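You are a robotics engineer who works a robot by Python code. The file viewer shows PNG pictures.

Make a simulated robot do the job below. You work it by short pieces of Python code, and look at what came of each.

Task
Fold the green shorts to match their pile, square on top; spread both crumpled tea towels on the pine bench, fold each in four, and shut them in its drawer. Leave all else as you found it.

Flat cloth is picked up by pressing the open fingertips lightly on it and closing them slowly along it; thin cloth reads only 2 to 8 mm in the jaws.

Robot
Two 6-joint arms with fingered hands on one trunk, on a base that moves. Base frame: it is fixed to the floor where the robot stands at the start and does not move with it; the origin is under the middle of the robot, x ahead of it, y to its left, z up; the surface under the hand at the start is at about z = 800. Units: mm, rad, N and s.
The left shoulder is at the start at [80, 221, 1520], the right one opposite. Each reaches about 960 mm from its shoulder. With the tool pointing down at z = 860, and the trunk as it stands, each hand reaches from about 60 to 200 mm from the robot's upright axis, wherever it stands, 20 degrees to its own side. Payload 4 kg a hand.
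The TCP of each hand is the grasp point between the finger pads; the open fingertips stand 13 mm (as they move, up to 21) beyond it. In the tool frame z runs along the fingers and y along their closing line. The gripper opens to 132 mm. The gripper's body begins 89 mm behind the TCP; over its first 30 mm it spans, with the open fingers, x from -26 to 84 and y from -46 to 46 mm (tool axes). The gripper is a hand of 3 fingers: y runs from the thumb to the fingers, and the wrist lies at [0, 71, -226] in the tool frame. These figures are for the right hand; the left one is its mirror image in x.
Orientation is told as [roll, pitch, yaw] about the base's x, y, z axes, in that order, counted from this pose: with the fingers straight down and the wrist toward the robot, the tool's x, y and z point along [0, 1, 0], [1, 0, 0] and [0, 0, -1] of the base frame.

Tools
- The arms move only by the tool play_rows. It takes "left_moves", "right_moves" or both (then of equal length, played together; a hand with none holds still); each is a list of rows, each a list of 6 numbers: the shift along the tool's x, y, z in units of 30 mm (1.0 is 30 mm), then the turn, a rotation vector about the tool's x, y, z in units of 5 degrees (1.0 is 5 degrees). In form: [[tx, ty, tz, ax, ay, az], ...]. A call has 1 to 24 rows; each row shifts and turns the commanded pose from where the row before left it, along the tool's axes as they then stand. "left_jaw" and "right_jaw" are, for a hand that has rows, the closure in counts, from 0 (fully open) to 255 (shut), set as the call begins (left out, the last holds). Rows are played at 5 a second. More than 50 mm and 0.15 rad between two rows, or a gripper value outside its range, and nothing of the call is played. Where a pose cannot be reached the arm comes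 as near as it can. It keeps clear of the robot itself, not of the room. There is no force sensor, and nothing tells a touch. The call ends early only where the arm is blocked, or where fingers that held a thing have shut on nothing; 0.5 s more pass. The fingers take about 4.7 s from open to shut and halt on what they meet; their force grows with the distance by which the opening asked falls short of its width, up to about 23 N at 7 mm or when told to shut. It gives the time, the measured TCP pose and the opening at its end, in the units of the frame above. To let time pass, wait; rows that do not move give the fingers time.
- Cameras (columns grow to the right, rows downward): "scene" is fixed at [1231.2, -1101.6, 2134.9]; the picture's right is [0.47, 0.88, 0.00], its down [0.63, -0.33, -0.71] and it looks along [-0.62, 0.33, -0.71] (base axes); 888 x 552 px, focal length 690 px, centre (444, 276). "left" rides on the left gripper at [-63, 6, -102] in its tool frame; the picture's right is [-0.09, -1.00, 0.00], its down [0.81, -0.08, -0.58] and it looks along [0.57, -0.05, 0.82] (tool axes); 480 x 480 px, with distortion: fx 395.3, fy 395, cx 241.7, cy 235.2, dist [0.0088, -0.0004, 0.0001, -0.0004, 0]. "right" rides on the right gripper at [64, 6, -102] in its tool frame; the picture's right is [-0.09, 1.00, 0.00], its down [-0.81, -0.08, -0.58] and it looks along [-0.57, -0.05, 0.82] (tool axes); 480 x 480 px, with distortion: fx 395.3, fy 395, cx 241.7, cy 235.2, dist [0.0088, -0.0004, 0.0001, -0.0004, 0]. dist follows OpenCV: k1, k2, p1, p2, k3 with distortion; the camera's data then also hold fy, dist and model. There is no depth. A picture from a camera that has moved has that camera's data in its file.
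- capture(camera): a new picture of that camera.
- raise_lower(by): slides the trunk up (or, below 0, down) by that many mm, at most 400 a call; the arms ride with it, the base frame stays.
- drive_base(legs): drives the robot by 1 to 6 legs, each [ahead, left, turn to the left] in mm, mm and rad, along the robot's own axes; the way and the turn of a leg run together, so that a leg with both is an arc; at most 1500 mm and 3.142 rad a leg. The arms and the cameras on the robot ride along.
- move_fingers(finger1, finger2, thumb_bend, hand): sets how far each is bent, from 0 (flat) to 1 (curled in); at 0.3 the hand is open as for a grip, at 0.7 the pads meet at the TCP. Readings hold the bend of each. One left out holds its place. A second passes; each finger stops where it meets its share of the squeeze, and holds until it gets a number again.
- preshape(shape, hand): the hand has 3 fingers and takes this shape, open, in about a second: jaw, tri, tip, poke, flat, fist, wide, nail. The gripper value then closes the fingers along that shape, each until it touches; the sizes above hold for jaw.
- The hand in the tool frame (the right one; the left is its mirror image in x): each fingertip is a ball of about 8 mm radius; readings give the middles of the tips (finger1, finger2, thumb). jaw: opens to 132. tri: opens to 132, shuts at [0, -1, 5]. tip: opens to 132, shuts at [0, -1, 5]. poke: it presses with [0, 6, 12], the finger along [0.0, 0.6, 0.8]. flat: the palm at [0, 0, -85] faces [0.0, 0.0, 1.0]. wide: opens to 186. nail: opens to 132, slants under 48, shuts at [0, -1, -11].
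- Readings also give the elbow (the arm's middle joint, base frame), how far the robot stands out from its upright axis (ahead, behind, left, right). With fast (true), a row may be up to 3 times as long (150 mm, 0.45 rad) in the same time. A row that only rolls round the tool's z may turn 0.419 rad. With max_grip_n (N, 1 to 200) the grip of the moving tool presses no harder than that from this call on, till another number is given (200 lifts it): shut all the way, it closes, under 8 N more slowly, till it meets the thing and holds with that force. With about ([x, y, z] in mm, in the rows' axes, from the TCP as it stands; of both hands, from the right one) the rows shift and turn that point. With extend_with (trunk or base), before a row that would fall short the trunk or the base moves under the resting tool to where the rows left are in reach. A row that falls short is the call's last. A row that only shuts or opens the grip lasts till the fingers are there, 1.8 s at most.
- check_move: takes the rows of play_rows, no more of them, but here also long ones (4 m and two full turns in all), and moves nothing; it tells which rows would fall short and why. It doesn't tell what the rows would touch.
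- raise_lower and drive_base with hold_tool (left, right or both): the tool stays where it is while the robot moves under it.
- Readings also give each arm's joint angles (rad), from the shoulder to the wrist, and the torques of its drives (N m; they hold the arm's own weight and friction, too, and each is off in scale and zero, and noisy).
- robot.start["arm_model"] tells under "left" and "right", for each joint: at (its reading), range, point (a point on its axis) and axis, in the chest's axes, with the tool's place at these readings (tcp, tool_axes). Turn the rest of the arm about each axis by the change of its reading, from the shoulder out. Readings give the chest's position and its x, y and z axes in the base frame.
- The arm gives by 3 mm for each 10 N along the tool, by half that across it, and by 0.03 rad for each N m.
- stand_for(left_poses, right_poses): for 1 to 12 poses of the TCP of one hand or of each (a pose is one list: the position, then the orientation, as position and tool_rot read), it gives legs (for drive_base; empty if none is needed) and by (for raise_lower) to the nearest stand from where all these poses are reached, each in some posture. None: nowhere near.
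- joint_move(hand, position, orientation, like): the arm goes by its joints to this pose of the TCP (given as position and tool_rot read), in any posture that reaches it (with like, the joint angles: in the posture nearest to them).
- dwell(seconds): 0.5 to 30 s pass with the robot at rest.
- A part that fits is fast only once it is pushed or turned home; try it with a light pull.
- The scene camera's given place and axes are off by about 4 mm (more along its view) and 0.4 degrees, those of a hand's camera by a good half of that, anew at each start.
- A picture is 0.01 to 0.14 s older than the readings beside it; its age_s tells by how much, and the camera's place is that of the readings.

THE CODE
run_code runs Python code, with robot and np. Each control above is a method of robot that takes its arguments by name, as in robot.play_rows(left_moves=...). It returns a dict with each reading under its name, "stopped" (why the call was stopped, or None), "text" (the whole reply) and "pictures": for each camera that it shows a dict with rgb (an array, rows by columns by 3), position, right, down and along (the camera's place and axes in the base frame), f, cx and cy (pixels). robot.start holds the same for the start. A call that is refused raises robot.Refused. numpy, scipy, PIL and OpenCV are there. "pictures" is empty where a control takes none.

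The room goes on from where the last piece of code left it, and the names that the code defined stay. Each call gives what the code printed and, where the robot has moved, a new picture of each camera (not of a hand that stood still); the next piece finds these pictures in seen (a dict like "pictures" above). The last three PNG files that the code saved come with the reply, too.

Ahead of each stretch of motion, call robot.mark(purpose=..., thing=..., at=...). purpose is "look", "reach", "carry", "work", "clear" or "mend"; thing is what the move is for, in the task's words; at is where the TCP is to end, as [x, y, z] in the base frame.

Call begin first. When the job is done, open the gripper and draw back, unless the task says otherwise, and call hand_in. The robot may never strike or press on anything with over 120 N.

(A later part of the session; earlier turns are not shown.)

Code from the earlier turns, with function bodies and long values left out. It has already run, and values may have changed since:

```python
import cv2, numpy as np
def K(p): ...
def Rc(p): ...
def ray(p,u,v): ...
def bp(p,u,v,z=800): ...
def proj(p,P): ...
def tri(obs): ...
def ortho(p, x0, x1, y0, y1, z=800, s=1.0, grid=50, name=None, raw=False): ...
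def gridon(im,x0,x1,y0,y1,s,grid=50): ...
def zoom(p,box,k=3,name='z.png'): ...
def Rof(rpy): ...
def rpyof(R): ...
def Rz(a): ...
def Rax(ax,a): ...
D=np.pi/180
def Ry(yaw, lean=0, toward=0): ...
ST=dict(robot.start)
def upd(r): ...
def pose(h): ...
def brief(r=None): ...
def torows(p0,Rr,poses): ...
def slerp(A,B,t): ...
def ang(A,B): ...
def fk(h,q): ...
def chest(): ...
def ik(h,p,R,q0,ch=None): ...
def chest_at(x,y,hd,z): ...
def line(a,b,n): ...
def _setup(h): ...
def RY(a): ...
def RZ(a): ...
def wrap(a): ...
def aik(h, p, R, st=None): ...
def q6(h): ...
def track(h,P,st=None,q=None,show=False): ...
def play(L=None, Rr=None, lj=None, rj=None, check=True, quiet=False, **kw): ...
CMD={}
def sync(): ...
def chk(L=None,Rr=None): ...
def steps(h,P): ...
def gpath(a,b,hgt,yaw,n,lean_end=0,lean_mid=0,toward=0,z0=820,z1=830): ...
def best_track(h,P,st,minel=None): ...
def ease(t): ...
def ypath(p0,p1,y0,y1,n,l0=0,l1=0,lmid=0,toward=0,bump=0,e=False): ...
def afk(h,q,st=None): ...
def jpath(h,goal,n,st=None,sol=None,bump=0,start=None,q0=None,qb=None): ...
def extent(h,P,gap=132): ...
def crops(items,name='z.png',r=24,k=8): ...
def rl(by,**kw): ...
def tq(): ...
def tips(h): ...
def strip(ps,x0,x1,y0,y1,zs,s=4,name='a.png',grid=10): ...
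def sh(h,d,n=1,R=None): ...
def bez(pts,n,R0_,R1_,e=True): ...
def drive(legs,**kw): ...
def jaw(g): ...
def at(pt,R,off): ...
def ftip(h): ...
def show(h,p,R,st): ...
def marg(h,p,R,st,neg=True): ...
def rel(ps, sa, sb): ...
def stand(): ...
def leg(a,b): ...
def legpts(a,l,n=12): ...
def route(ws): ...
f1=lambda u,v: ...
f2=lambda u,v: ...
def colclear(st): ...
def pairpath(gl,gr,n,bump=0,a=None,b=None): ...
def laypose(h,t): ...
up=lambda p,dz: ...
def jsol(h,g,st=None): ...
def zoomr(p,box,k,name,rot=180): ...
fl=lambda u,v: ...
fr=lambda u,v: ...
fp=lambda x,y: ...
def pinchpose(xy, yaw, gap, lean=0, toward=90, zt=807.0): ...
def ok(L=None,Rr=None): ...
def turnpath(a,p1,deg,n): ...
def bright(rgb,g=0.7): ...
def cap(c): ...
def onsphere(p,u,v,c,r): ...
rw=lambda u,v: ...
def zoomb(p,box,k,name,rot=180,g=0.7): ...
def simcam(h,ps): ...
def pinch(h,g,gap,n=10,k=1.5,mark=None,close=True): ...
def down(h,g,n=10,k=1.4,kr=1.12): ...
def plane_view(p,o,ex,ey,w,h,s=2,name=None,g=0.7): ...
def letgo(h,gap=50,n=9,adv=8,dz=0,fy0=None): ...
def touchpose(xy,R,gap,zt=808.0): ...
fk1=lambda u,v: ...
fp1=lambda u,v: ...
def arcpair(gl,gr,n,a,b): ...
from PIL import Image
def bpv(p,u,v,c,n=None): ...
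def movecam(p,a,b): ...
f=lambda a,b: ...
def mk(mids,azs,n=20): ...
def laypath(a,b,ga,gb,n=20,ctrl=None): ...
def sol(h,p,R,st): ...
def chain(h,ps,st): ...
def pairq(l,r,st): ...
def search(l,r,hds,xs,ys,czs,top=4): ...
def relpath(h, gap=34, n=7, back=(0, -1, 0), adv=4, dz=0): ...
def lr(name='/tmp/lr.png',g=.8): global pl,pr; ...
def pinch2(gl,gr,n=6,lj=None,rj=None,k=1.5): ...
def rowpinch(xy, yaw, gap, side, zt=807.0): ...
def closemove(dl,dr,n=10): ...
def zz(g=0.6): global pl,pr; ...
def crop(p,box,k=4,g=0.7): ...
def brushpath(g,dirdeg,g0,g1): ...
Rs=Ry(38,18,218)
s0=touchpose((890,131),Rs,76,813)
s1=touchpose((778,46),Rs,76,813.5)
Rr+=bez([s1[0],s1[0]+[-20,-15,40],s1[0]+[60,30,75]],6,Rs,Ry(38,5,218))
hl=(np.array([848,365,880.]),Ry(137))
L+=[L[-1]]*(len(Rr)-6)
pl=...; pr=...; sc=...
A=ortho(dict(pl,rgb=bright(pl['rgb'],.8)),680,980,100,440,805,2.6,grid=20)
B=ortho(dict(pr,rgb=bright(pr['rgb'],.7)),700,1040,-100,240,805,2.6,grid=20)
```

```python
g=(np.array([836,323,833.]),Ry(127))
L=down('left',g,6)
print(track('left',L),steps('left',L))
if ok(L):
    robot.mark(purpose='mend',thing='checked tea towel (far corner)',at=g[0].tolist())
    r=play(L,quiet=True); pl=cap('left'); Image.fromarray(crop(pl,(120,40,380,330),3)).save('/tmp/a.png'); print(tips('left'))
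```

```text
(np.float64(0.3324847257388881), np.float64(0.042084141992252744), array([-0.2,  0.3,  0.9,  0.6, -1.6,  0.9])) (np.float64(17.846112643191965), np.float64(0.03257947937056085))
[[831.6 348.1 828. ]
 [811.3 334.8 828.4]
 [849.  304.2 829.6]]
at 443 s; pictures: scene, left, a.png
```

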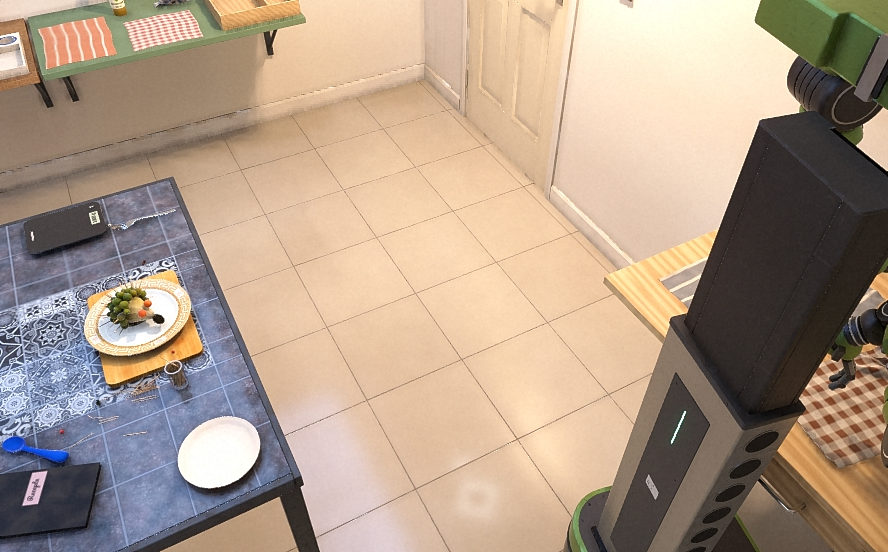

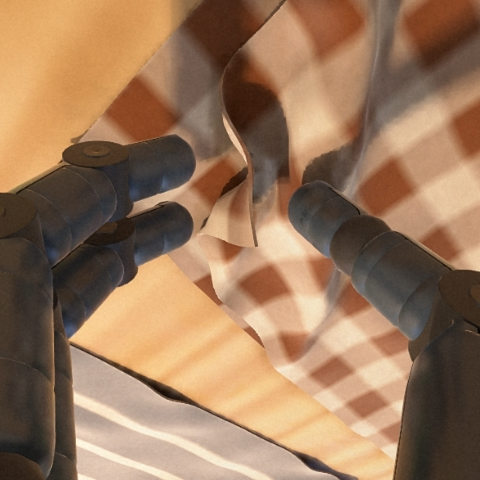

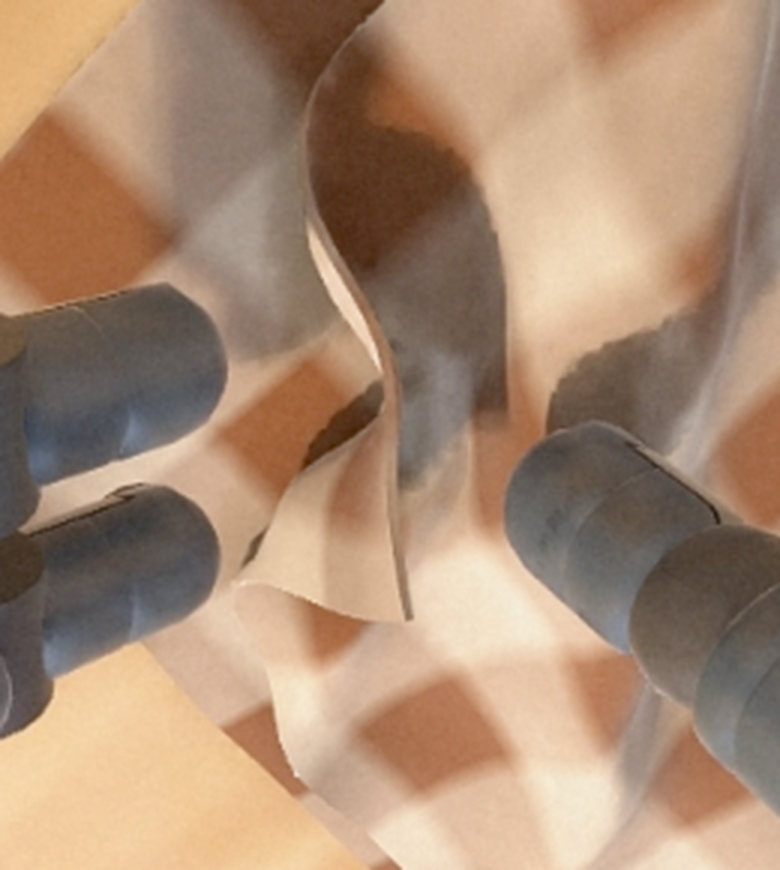

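```python
prev=simcam('left',(np.array([846.3,365.1,880.1]),Ry(136.8)))
for a,b in[((281.5,256),(257,246)),((232,240),(200,234)),((275,150),(222,90))]:
    print(tri([(prev,*a),(pl,*b)]))
for u,v in[(252,200),(250,165),(235,135)]: print([bp(pl,u,v,z).round() for z in(820,830)])
```

```text
(array([826.6, 308.9, 829.5]), [0.5256797241264198, 0.772459979538446])
(array([799.2, 314.5, 799. ]), [0.5000933601553369, 0.6786436581214736])
(array([852. , 347.5, 807.6]), [1.0333687180612878, 1.5826614636965384])
[array([835., 319., 820.]), array([839., 323., 830.])]
[array([844., 328., 820.]), array([847., 331., 830.])]
[array([848., 338., 820.]), array([851., 340., 830.])]
at 443 s; pictures: none, as the robot has not moved
```

```python
g=(np.array([828,326,824.5]),Ry(130))
r=play(sh('left',g[0]-CMD['left'][0],3,g[1]),quiet=True)
r=play([g]*2,lj=255,quiet=True); print(ST['left_fingertips']); p1=cap('left')
r=play(sh('left',(-27,31,0),6)); pl=cap('left')
Image.fromarray(np.hstack([crop(p1,(60,0,420,400),2),crop(pl,(60,0,420,400),2)])).save('/tmp/a.png')
```

```text
[[-12.0, 3.1, 5.2], [11.5, 1.3, 4.4], [-0.1, -6.8, 4.5]]
left [799.6 356.8 824.8] [  0.1   0.3 129.6] gap 0.0 q [-0.05, 0.38, 0.0, 0.79, 0.56, -1.62, 0.85]
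right [803.3  50.4 907.1] [ 0.2  5.  38. ] gap 75.3 q [-0.87, -0.19, 0.0, 1.71, 0.78, -1.53, 1.54]
base [831.4, -173.6, 1.36] chest [831.8, -168.4, 1554.6] t 448.7
left err [-1.4 -0.2  0.3] ang 0.009
at 449 s; pictures: scene, left, a.png
```

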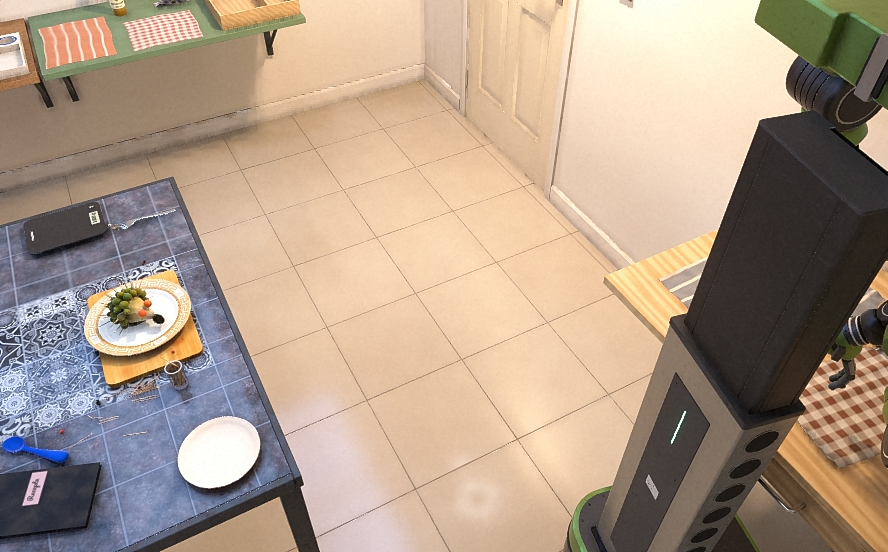

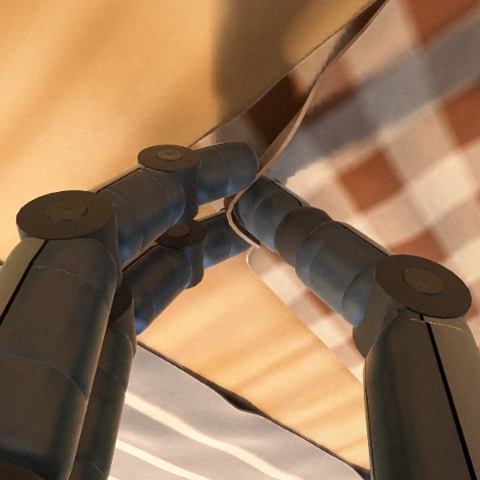

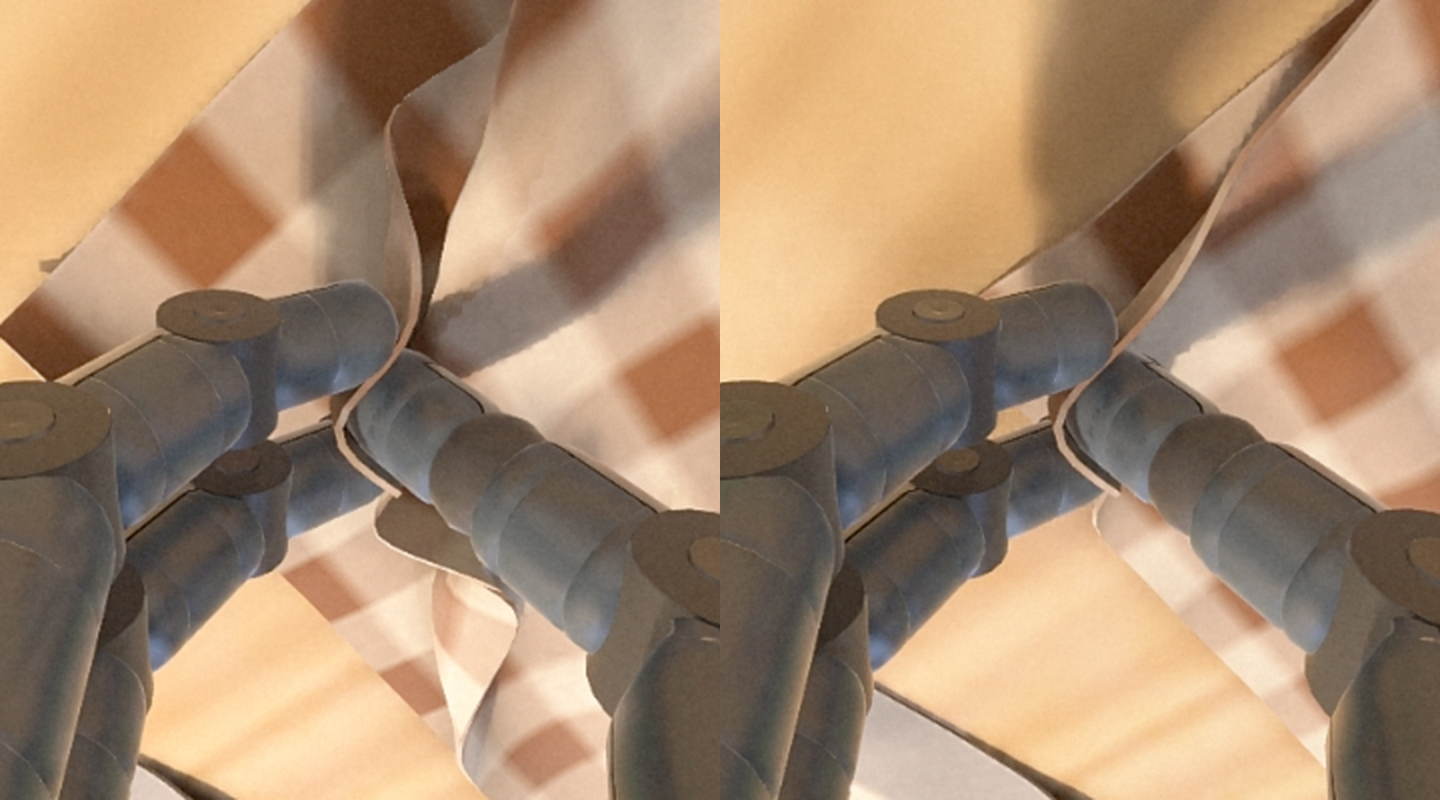

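```python
st=stand(); SB=(529,-470,90,st[3])
for nm,y,z,ln_ in[('pinch',63,812,0),('hover',63,900,0),('apex',70,1250,45),('apex',70,1250,55),('rev',350,995,20),('rev',350,995,30),('end',160,826,30)]:
    dx=142 if z<901 and y<100 else 124
    print(nm,ln_,[np.round(pairq((np.array([529-dx,y,z],float),Ry(225,ln_,90)),(np.array([529+dx,y,z],float),Ry(-45,ln_,90)),SB[:3]+(cz,)),2).tolist() for cz in(1520,1555,1585)])
a=CMD['left']; d=np.array([np.cos(130*D),np.sin(130*D),0])
L=[(a[0]+d*4*k+[0,0,-0.6*k],a[1]) for k in range(1,7)]+[(a[0]+d*(24+9*k)+[0,0,-3.6],a[1]) for k in range(1,4)]
gl=rel((np.array([387,63,900.]),Ry(225)),SB,st); gr=rel((np.array([671,63,900.]),Ry(-45)),SB,st); print(gl[0],gr[0])
L2=bez([L[-1][0],L[-1][0]+d*25+[0,0,50],gl[0]],12,a[1],gl[1])
Rr=bez([CMD['right'][0],(950,130,930),gr[0]],21,CMD['right'][1],gr[1])
print(track('left',L+L2),track('right',Rr),steps('left',L+L2),steps('right',Rr),min(pairq(x,y,st)[2] for x,y in zip(L+L2,Rr)))
```

```text
pinch 0 [[0.85, 0.85, 284.0], [0.65, 0.65, 284.0], [0.41, 0.41, 284.0]]
hover 0 [[0.68, 0.68, 284.0], [0.74, 0.74, 284.0], [0.8, 0.8, 284.0]]
apex 45 [[0.09, 0.09, 248.0], [0.14, 0.14, 248.0], [0.2, 0.2, 248.0]]
apex 55 [[0.1, 0.1, 248.0], [0.16, 0.16, 248.0], [0.23, 0.23, 248.0]]
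rev 20 [[0.21, 0.21, 248.0], [0.04, 0.04, 248.0], [-0.12, -0.12, 248.0]]
rev 30 [[0.36, 0.36, 248.0], [0.17, 0.17, 248.0], [0.0, 0.0, 248.0]]
end 30 [[0.64, 0.64, 248.0], [0.36, 0.36, 248.0], [0.11, 0.11, 248.0]]
[803.4 379.6 900. ] [1081.2  320.3  900. ]
(np.float64(0.04292384315713775), np.float64(0.15002185671153612), array([-0.1,  0.1,  1.4,  0.5, -1. ,  2.3])) (np.float64(0.4909586550332057), np.float64(0.07655821179565558), array([-0.1,  0.1,  1.4,  0.5, -1. ,  2.3])) (np.float64(10.740974848327845), np.float64(0.12066809372709791)) (np.float64(23.90686035777195), np.float64(0.0790672131569166)) 204.77640719997993
at 449 s; pictures: none, as the robot has not moved
```

```python
if ok(L+L2,Rr):
    robot.mark(purpose='clear',thing='checked tea towel',at=gl[0].tolist())
    r=play(L+L2,Rr,lj=jaw(48),rj=jaw(48))
    pl=cap('left'); pr=cap('right')
    A=ortho(dict(pl,rgb=bright(pl['rgb'],.8)),700,1060,-20,420,803,2,grid=20); B=ortho(dict(pr,rgb=bright(pr['rgb'],.7)),700,1060,-20,420,803,2,grid=20)
    Image.fromarray(np.hstack([A,B])).save('/tmp/o.png')
    sc=cap('scene'); Image.fromarray(sc['rgb']).crop((770,300,888,500)).resize((118*5,200*5),Image.LANCZOS).save('/tmp/s.png')
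```

```text
left [802.4 379.5 900.5] [   0.2    0.  -147.1] gap 47.8 q [-0.07, 0.06, 0.0, 1.45, 0.52, -1.02, 2.26]
right [1080.1  319.9  900.6] [ -0.1   0.  -57.1] gap 47.0 q [-0.08, 0.06, 0.0, 1.46, 0.52, -1.02, 2.27]
base [831.4, -173.6, 1.36] chest [832.4, -168.2, 1554.6] t 453.5
left err [-1.  -0.1  0.5] ang 0.003
right err [-1.1 -0.4  0.6] ang 0.003
at 453 s; pictures: scene, right, left, o.png, s.png
```

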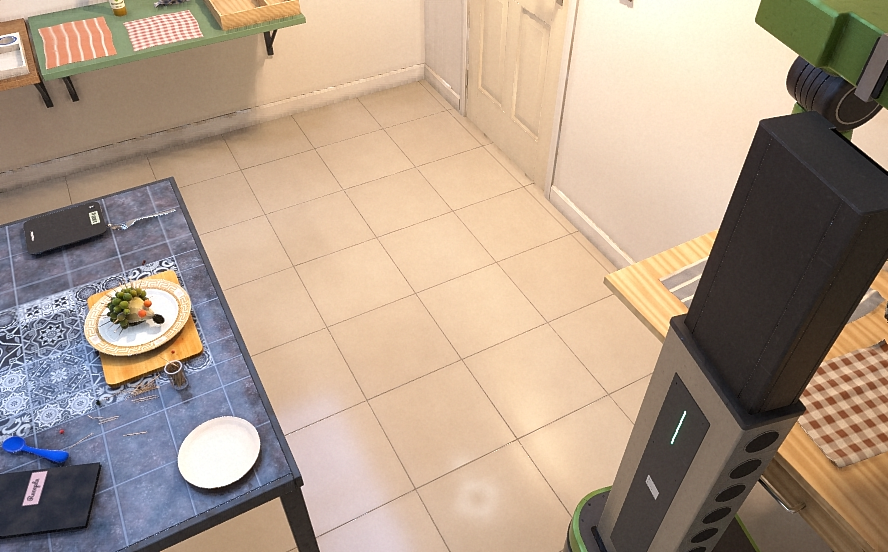

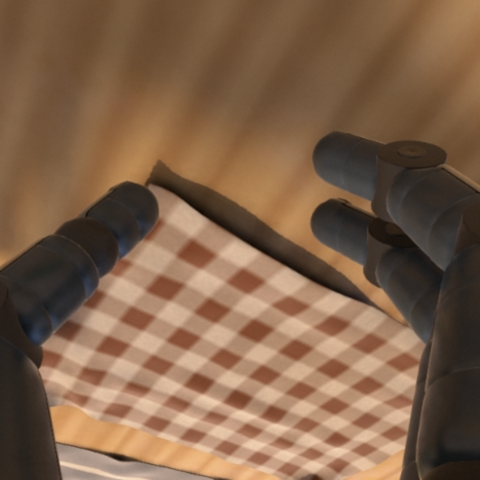

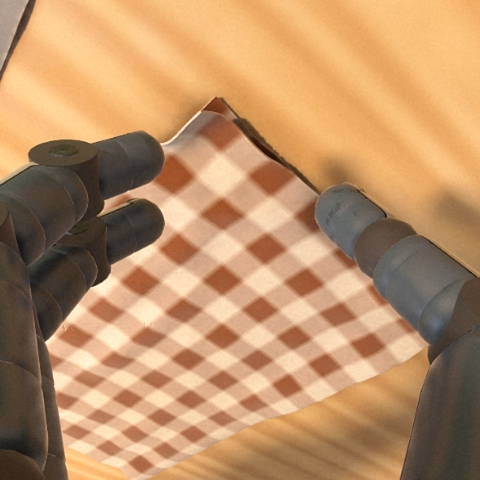

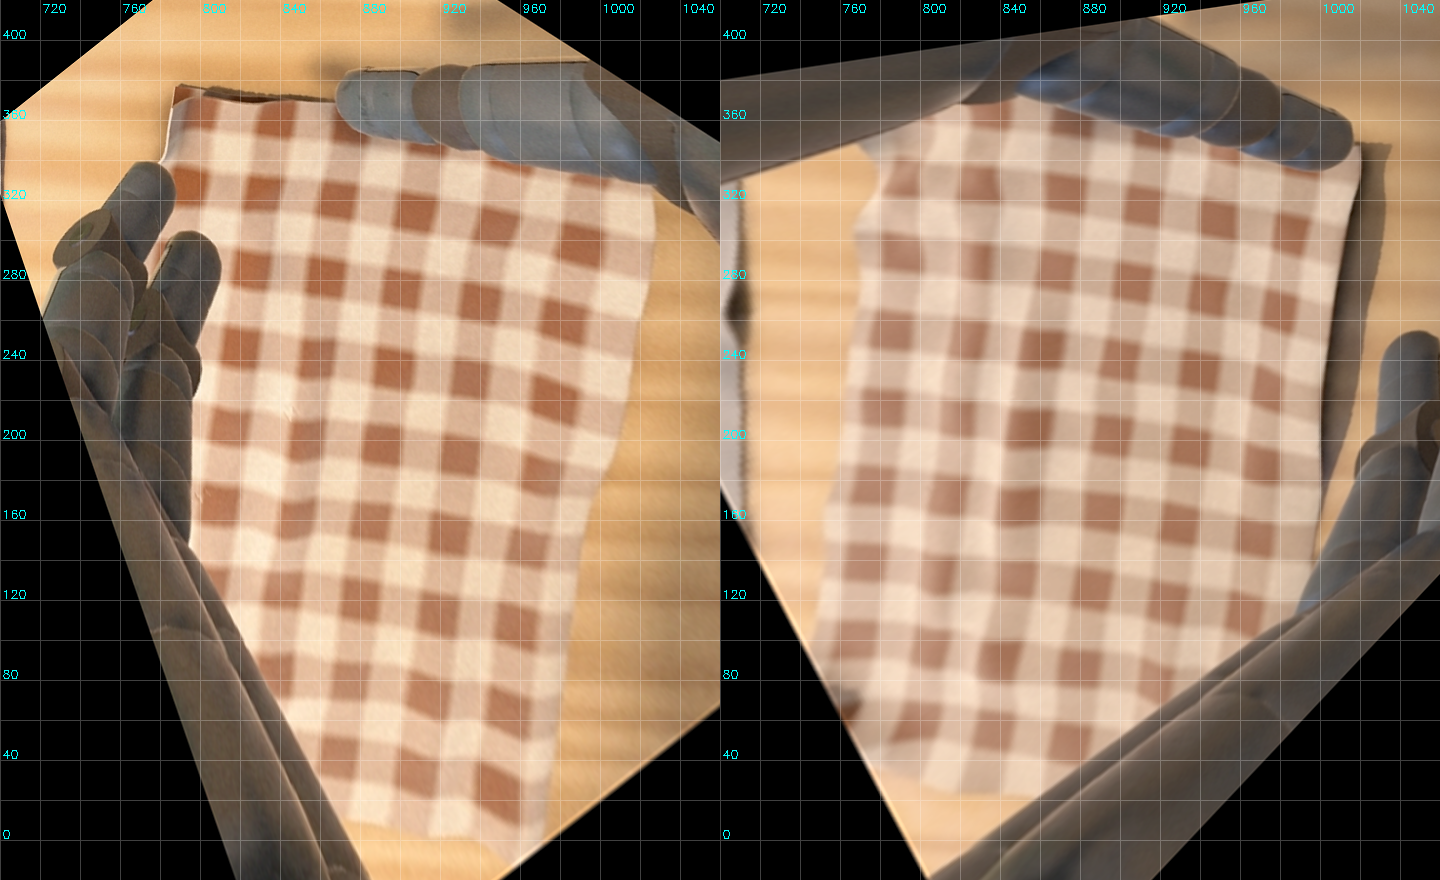

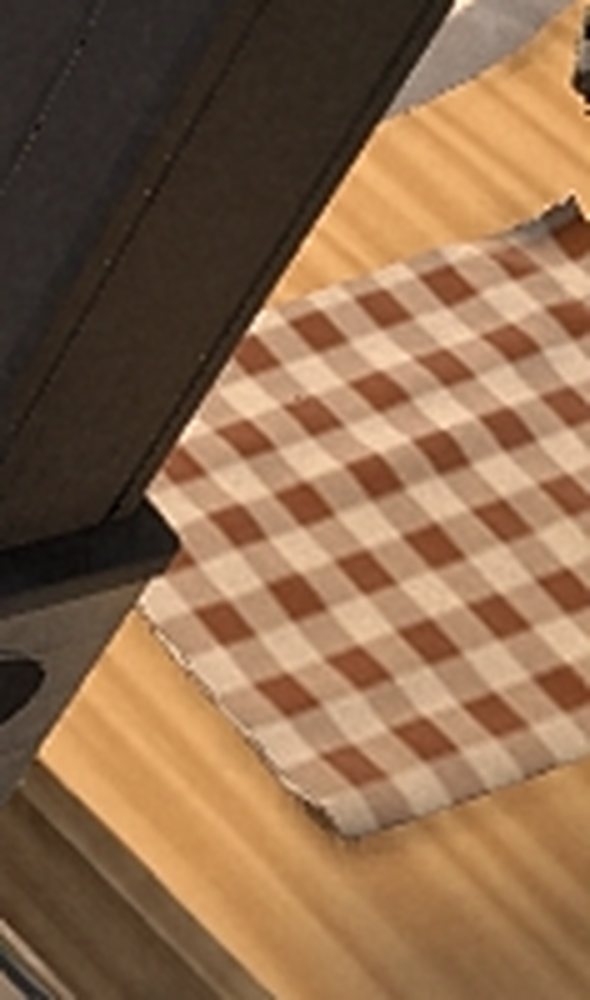

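```python
legs=route([SB[:3]])
robot.mark(purpose='reach',thing='striped tea towel (near corners)',at=[387,63,812])
r=drive(legs)
pl=cap('left'); pr=cap('right')
A=ortho(dict(pl,rgb=bright(pl['rgb'],.9)),310,490,-10,140,802,4,grid=10); B=ortho(dict(pr,rgb=bright(pr['rgb'],.8)),580,760,-10,140,802,4,grid=10)
Image.fromarray(np.hstack([A,B])).save('/tmp/o.png')
```

```text
[-329.6  270.3    0.2] clear 136 ymin -470
left [385.2  61.1 901. ] [   0.1    0.  -135.3] gap 47.8 q [-0.07, 0.06, 0.0, 1.46, 0.52, -1.02, 2.26]
right [669.2  60.  901.1] [  0.    0.1 -45.2] gap 47.0 q [-0.08, 0.06, 0.0, 1.46, 0.52, -1.01, 2.27]
base [528.6, -470.2, 1.567] chest [527.1, -468.9, 1554.6] t 456.6
at 457 s; pictures: scene, right, left, o.png
```

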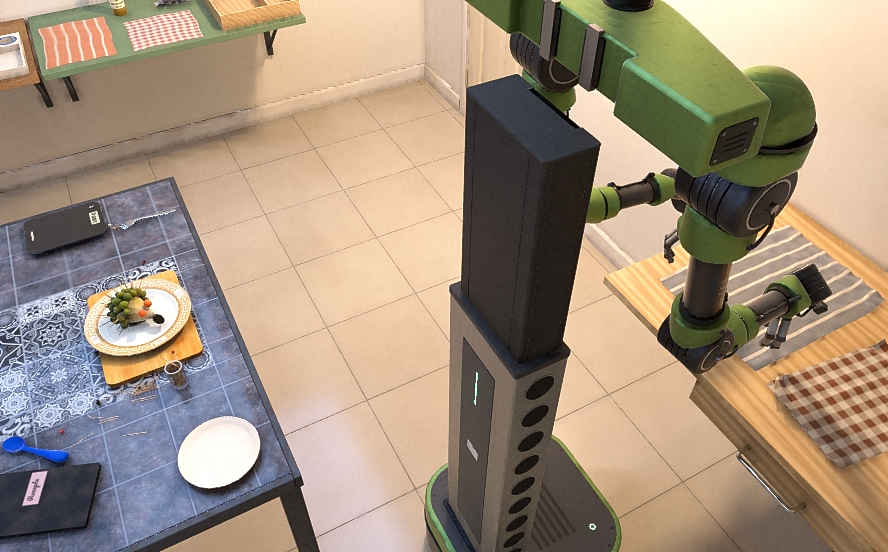

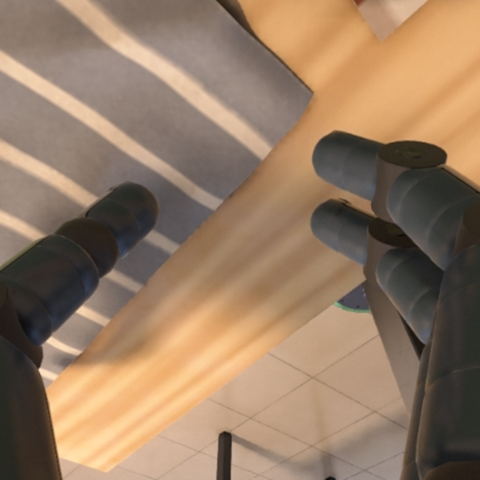

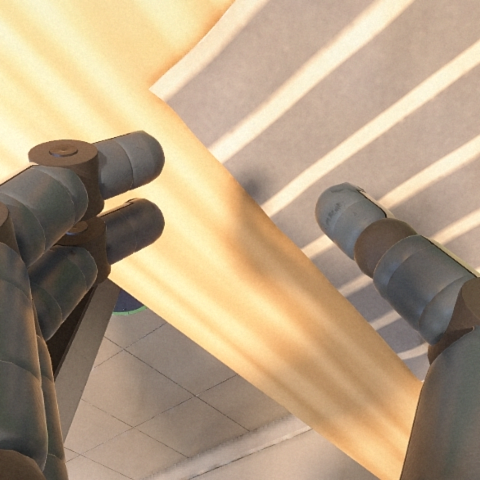

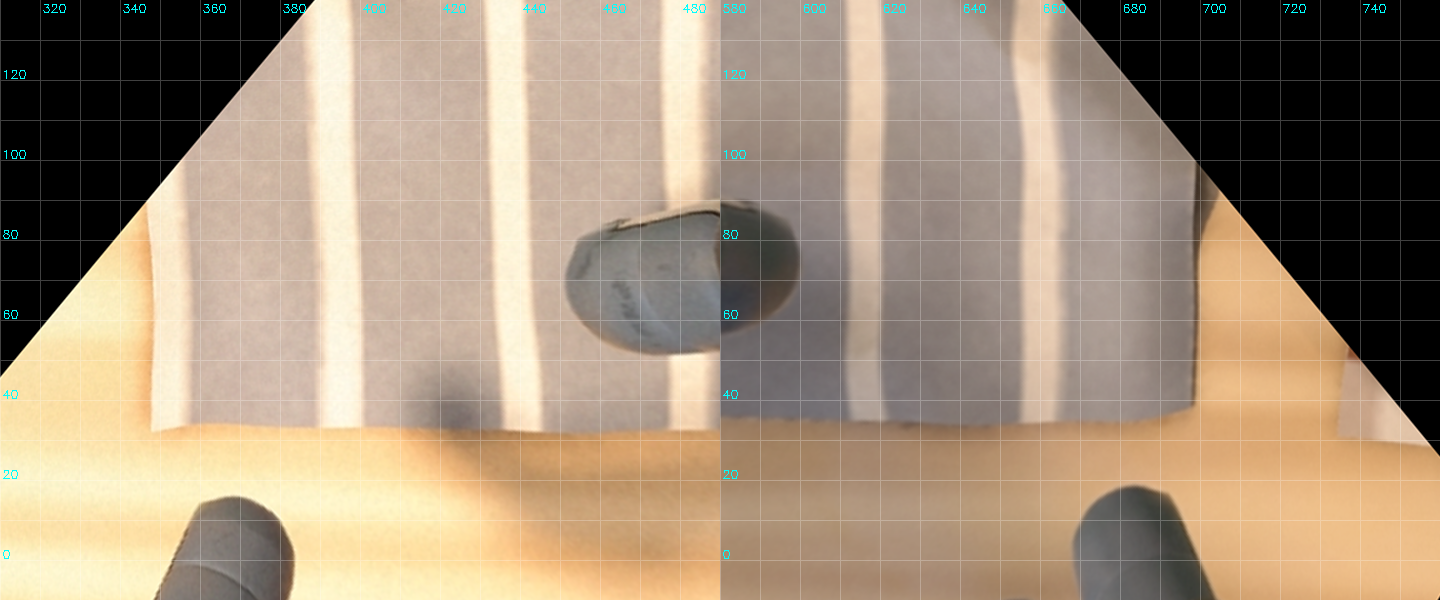

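```python
gl=pinchpose((388.3,73.5),225,46,zt=807); gr=pinchpose((657.7,76),-45,46,zt=807)
L=down('left',gl,7); Rr=down('right',gr,7)
if ok(L,Rr):
    r=play(L,Rr,quiet=True); print(pose('left')[0]-gl[0],pose('right')[0]-gr[0])
    L,Rr=closemove((18,0,-0.5),(-18,0,-0.5),9)
    r=play(L,Rr,lj=255,rj=255); print(ST['left_fingertips'],ST['right_fingertips']); zz(0.8)
```

```text
[0.4 1.1 3.5] [0.5 1.  3.5]
left [406.7  77.4 815.8] [  -0.4   -0.3 -135.2] gap 0.0 q [-0.12, 0.2, 0.0, 1.02, 0.62, -0.74, 2.11]
right [640.9  78.2 815.6] [  0.3  -0.3 -45.2] gap 0.0 q [-0.14, 0.21, 0.0, 1.01, 0.61, -0.72, 2.14]
base [528.6, -470.2, 1.567] chest [528.3, -469.3, 1554.8] t 460.9
left err [0.7 4.2 4.6] ang 0.010
right err [0.9 2.5 4.4] ang 0.009
[[-11.0, 6.6, 5.0], [12.3, 8.5, 4.5], [0.2, -7.4, 5.4]] [[11.8, 7.8, 6.1], [-11.6, 8.1, 4.8], [0.2, -8.3, 4.3]]
at 461 s; pictures: scene, right, left, z.png
```

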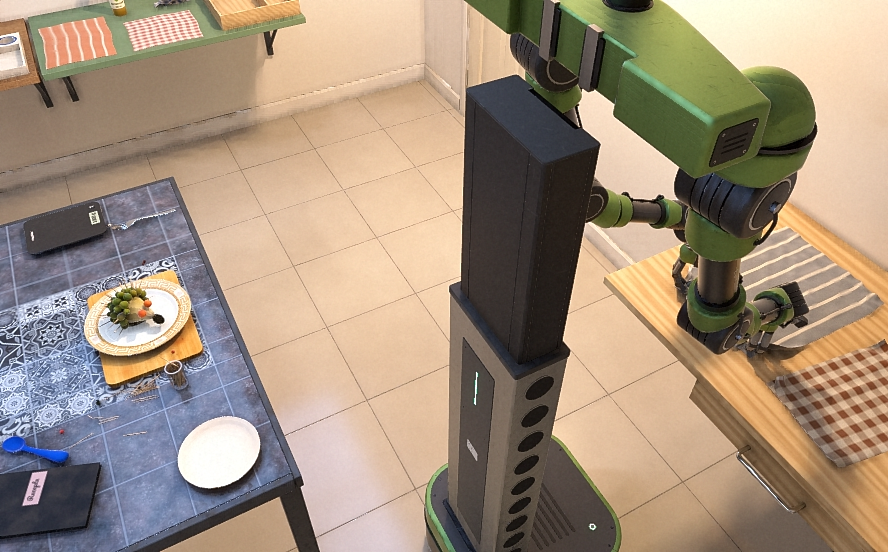

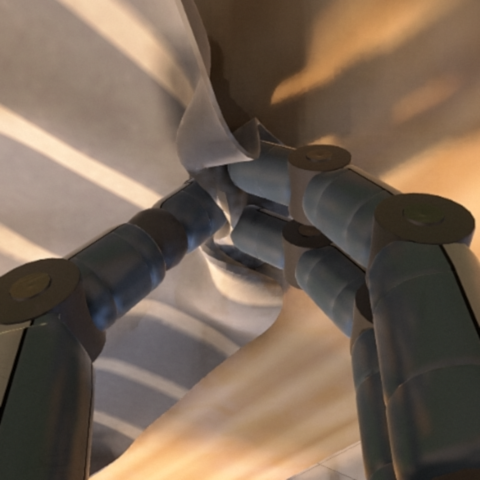

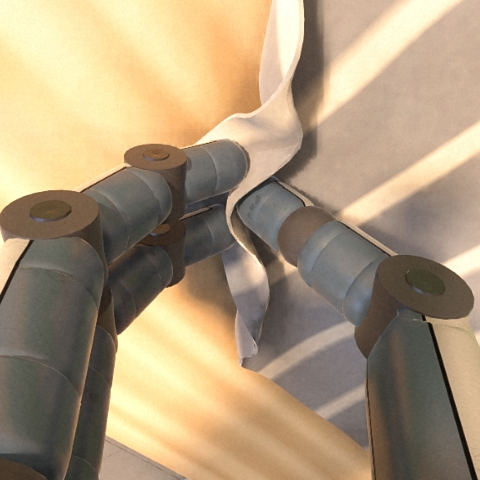

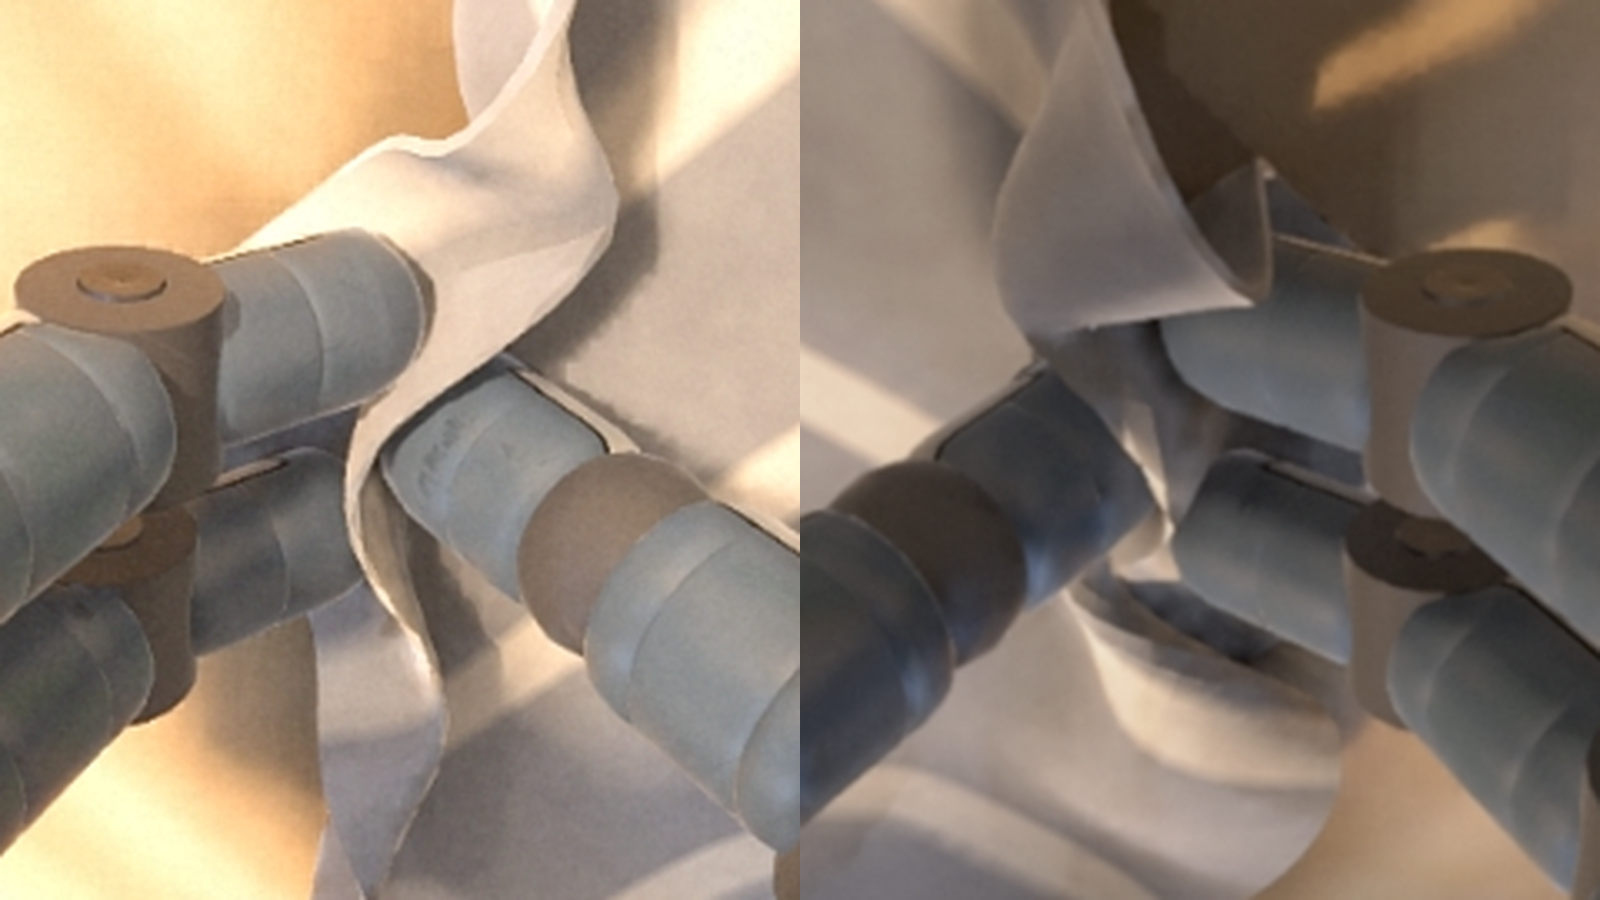

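```python
a,b=CMD['left'],CMD['right']; XC=516; HW=117
al=(np.array([XC-HW,75,1252.]),Ry(225,48,90)); ar=(np.array([XC+HW,75,1252.]),Ry(-45,48,90))
L=bez([a[0],(a[0][0],95,1000),al[0]],17,a[1],al[1]); Rr=bez([b[0],(b[0][0],95,1000),ar[0]],17,b[1],ar[1])
print(track('left',L),track('right',Rr),steps('left',L))
if ok(L,Rr):
    robot.mark(purpose='work',thing='striped tea towel (first fold)',at=[XC-HW,178,826])
    r=play(L,Rr); sc=cap('scene'); Image.fromarray(sc['rgb']).crop((600,120,888,400)).resize((288*3,280*3),Image.LANCZOS).save('/tmp/s.png')
```

```text
(np.float64(0.15482703311823487), np.float64(0.10957064348909684), array([-0.2, -0.2,  2.4,  0.4, -0.9,  2.3])) (np.float64(0.1705216658241464), np.float64(0.1112460737062213), array([-0.2, -0.1,  2.4,  0.3, -0.9,  2.3])) (np.float64(33.36035349956156), np.float64(0.04975156531928025))
left [ 399.5   75.8 1252.1] [ -38.2   31.8 -146.2] gap 0.0 q [-0.16, -0.16, 0.0, 2.42, 0.4, -0.91, 2.26]
right [ 633.6   75.9 1252.3] [ 38.   31.5 -34. ] gap 0.0 q [-0.25, -0.14, 0.0, 2.4, 0.3, -0.9, 2.35]
base [528.6, -470.2, 1.567] chest [527.8, -468.6, 1554.6] t 466.6
left err [0.5 0.8 0.1] ang 0.002
right err [0.6 0.9 0.3] ang 0.004
at 467 s; pictures: scene, right, left, s.png
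```

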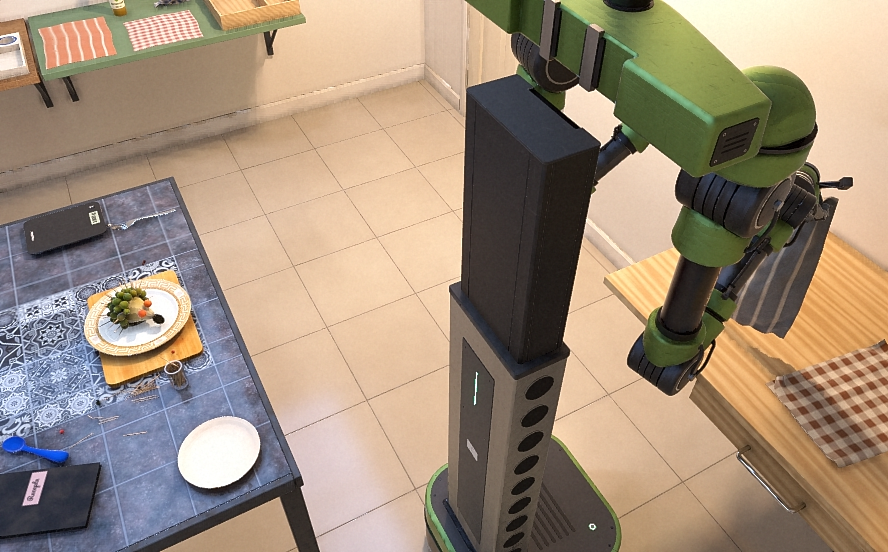

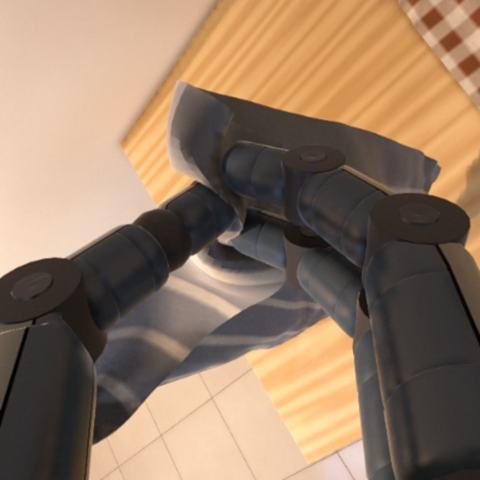

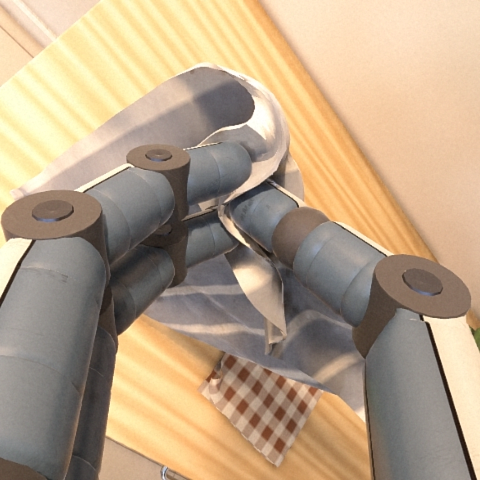

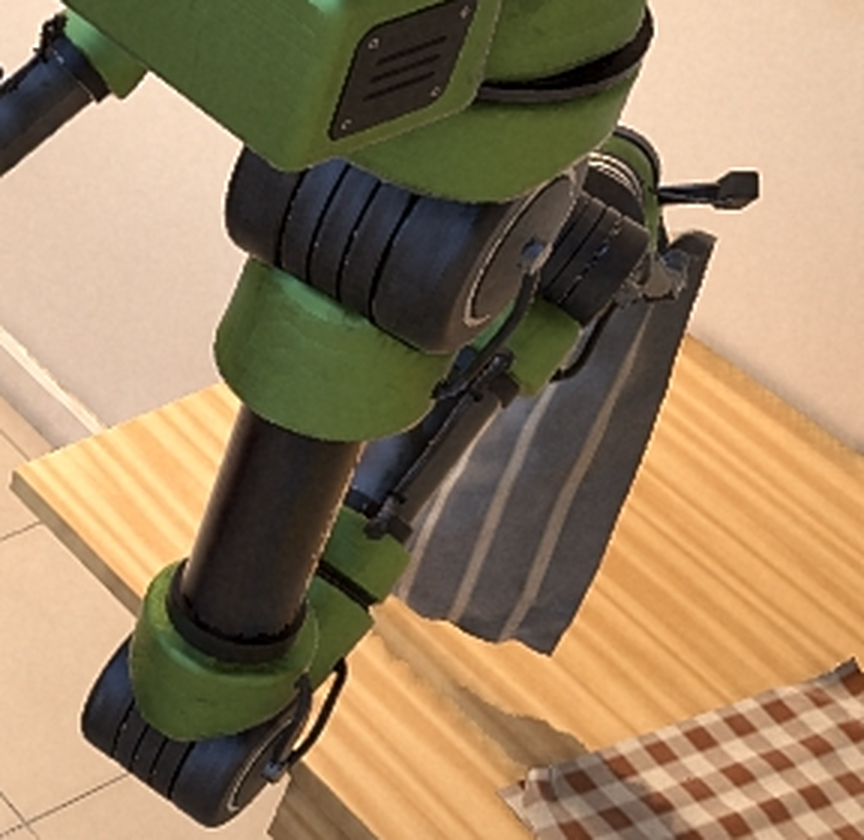

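```python
pl=cap('left'); pr=cap('right')
scc=dict(sc); scc['position']=np.array(sc['position'])+[12,0,0]
print(tri([(scc,784,338.3),(pr,439,165)]),tri([(sc,784,338.3),(pr,439,165)]))
for z in(810,830,850): print(z,bp(pl,12,195,z),bp(pr,439,165,z),bp(scc,784,338.3,z))
Image.fromarray(np.hstack([crop(pl,(0,50,240,330),3,0.9),crop(pr,(240,50,480,330),3,0.7)])).save('/tmp/a.png')
```

```text
(array([676.5, 138.7, 834.5]), [0.14412116248509682, 0.32416321351174443]) (array([672.2, 134.4, 842.3]), [2.5155794247257357, 5.003465576105053])
810 [354.8  94.3 810. ] [676.6 144.2 810. ] [665.6 161.9 810. ]
830 [354.7  91.8 830. ] [676.8 139.9 830. ] [674.3 142.8 830. ]
850 [354.5  89.3 850. ] [677.  135.6 850. ] [683.  123.7 850. ]
at 469 s; pictures: a.png
```

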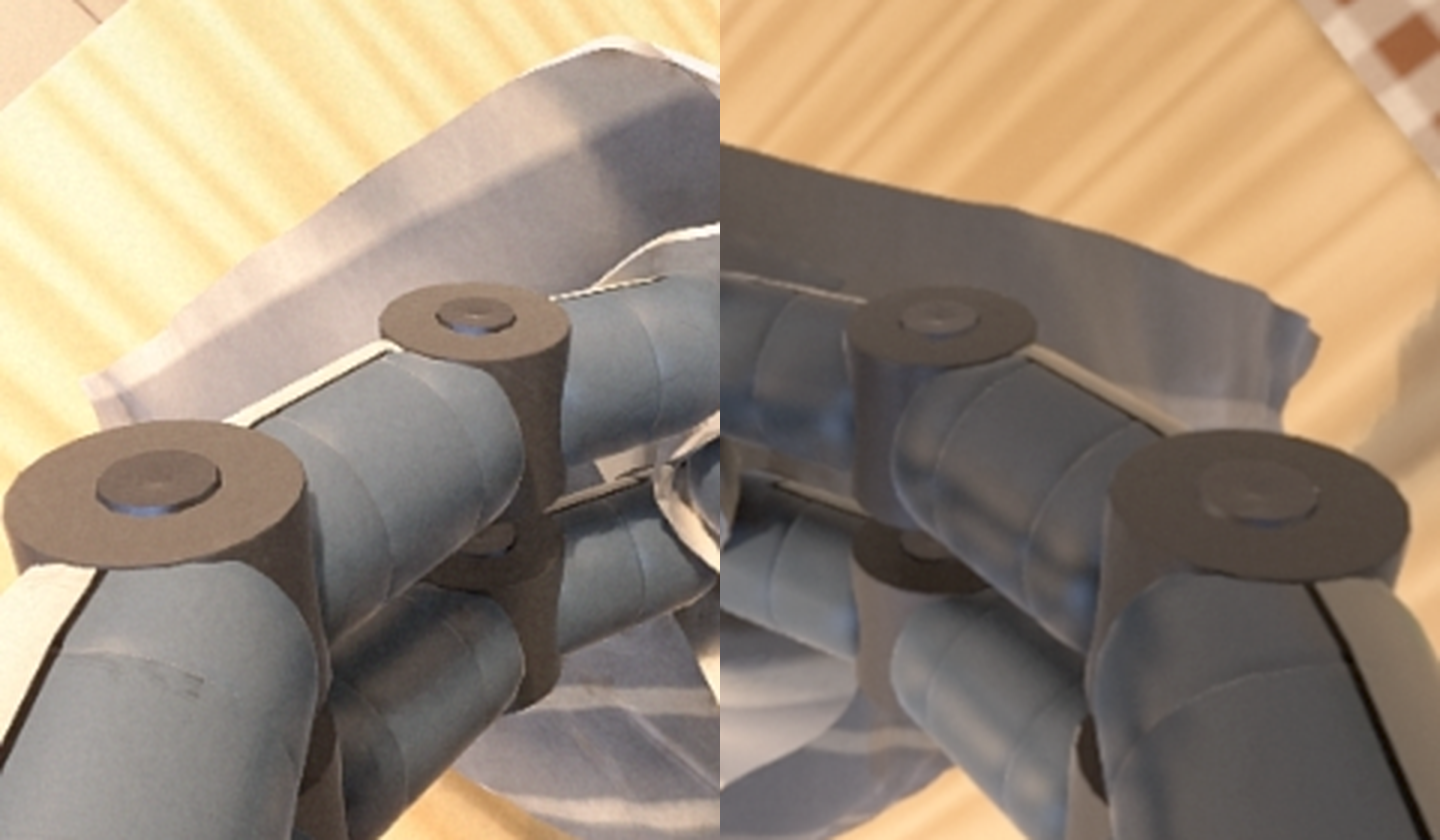

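```python
def pair(y,z,ln_,hw=HW,xc=XC): return (np.array([xc-hw,y,z],float),Ry(225,ln_,90)),(np.array([xc+hw,y,z],float),Ry(-45,ln_,90))
a,b=CMD['left'],CMD['right']; gl,gr=pair(160,1185,45)
L=bez([a[0],(XC-HW,95,1212),gl[0]],7,a[1],gl[1]); Rr=bez([b[0],(XC+HW,95,1212),gr[0]],7,b[1],gr[1])
if ok(L,Rr):
    r=play(L,Rr,quiet=True); r=drive([[70,0,0]])
    sc=cap('scene'); s1_=np.array(Image.fromarray(sc['rgb']).crop((600,120,888,400)).resize((288*3,280*3),Image.LANCZOS))
    gl,gr=pair(428,988,33)
    L,Rr=laypath(CMD['left'],CMD['right'],gl,gr,12)
    print(track('left',L),track('right',Rr))
    if ok(L,Rr):
        r=play(L,Rr); pl=cap('left'); pr=cap('right')
        sc=cap('scene'); Image.fromarray(np.hstack([s1_,np.array(Image.fromarray(sc['rgb']).crop((600,120,888,400)).resize((288*3,280*3),Image.LANCZOS))])).save('/tmp/s.png')
        A=ortho(dict(pl,rgb=bright(pl['rgb'],.9)),280,760,120,520,802,1.8,grid=20); B=ortho(dict(pr,rgb=bright(pr['rgb'],.8)),280,760,120,520,802,1.8,grid=20)
        Image.fromarray(np.hstack([A,B])).save('/tmp/o.png')
```

```text
left [ 399.2  226.9 1186.2] [ -35.6   29.9 -144.9] gap 0.0 q [-0.12, -0.0, 0.0, 2.08, 0.51, -0.8, 2.15]
right [ 633.8  227.  1186.3] [ 35.4  30.1 -35.3] gap 0.0 q [-0.18, 0.01, 0.0, 2.06, 0.42, -0.78, 2.22]
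base [527.6, -400.7, 1.566] chest [528.0, -401.2, 1554.6] t 473.2
(np.float64(0.06979025799606803), np.float64(0.2016443054916906), array([-0.1,  0.7,  0.5,  1.3, -0.4,  1.2])) (np.float64(0.04230941123750199), np.float64(0.25794779517474575), array([-0.1,  0.8,  0.4,  1.4, -0.4,  1.1]))
left [399.3 432.1 984.6] [ -24.5   22.7 -140.2] gap 0.0 q [-0.07, 0.71, 0.0, 0.53, 1.31, -0.43, 1.23]
right [632.6 432.2 984.5] [ 24.6  22.5 -40. ] gap 0.0 q [-0.12, 0.74, 0.0, 0.48, 1.35, -0.38, 1.2]
base [527.6, -400.5, 1.566] chest [528.0, -394.6, 1554.6] t 477.0
left err [ 0.3  4.1 -3.4] ang 0.005
right err [-0.4  4.2 -3.5] ang 0.003
at 477 s; pictures: scene, right, left, s.png, o.png
```

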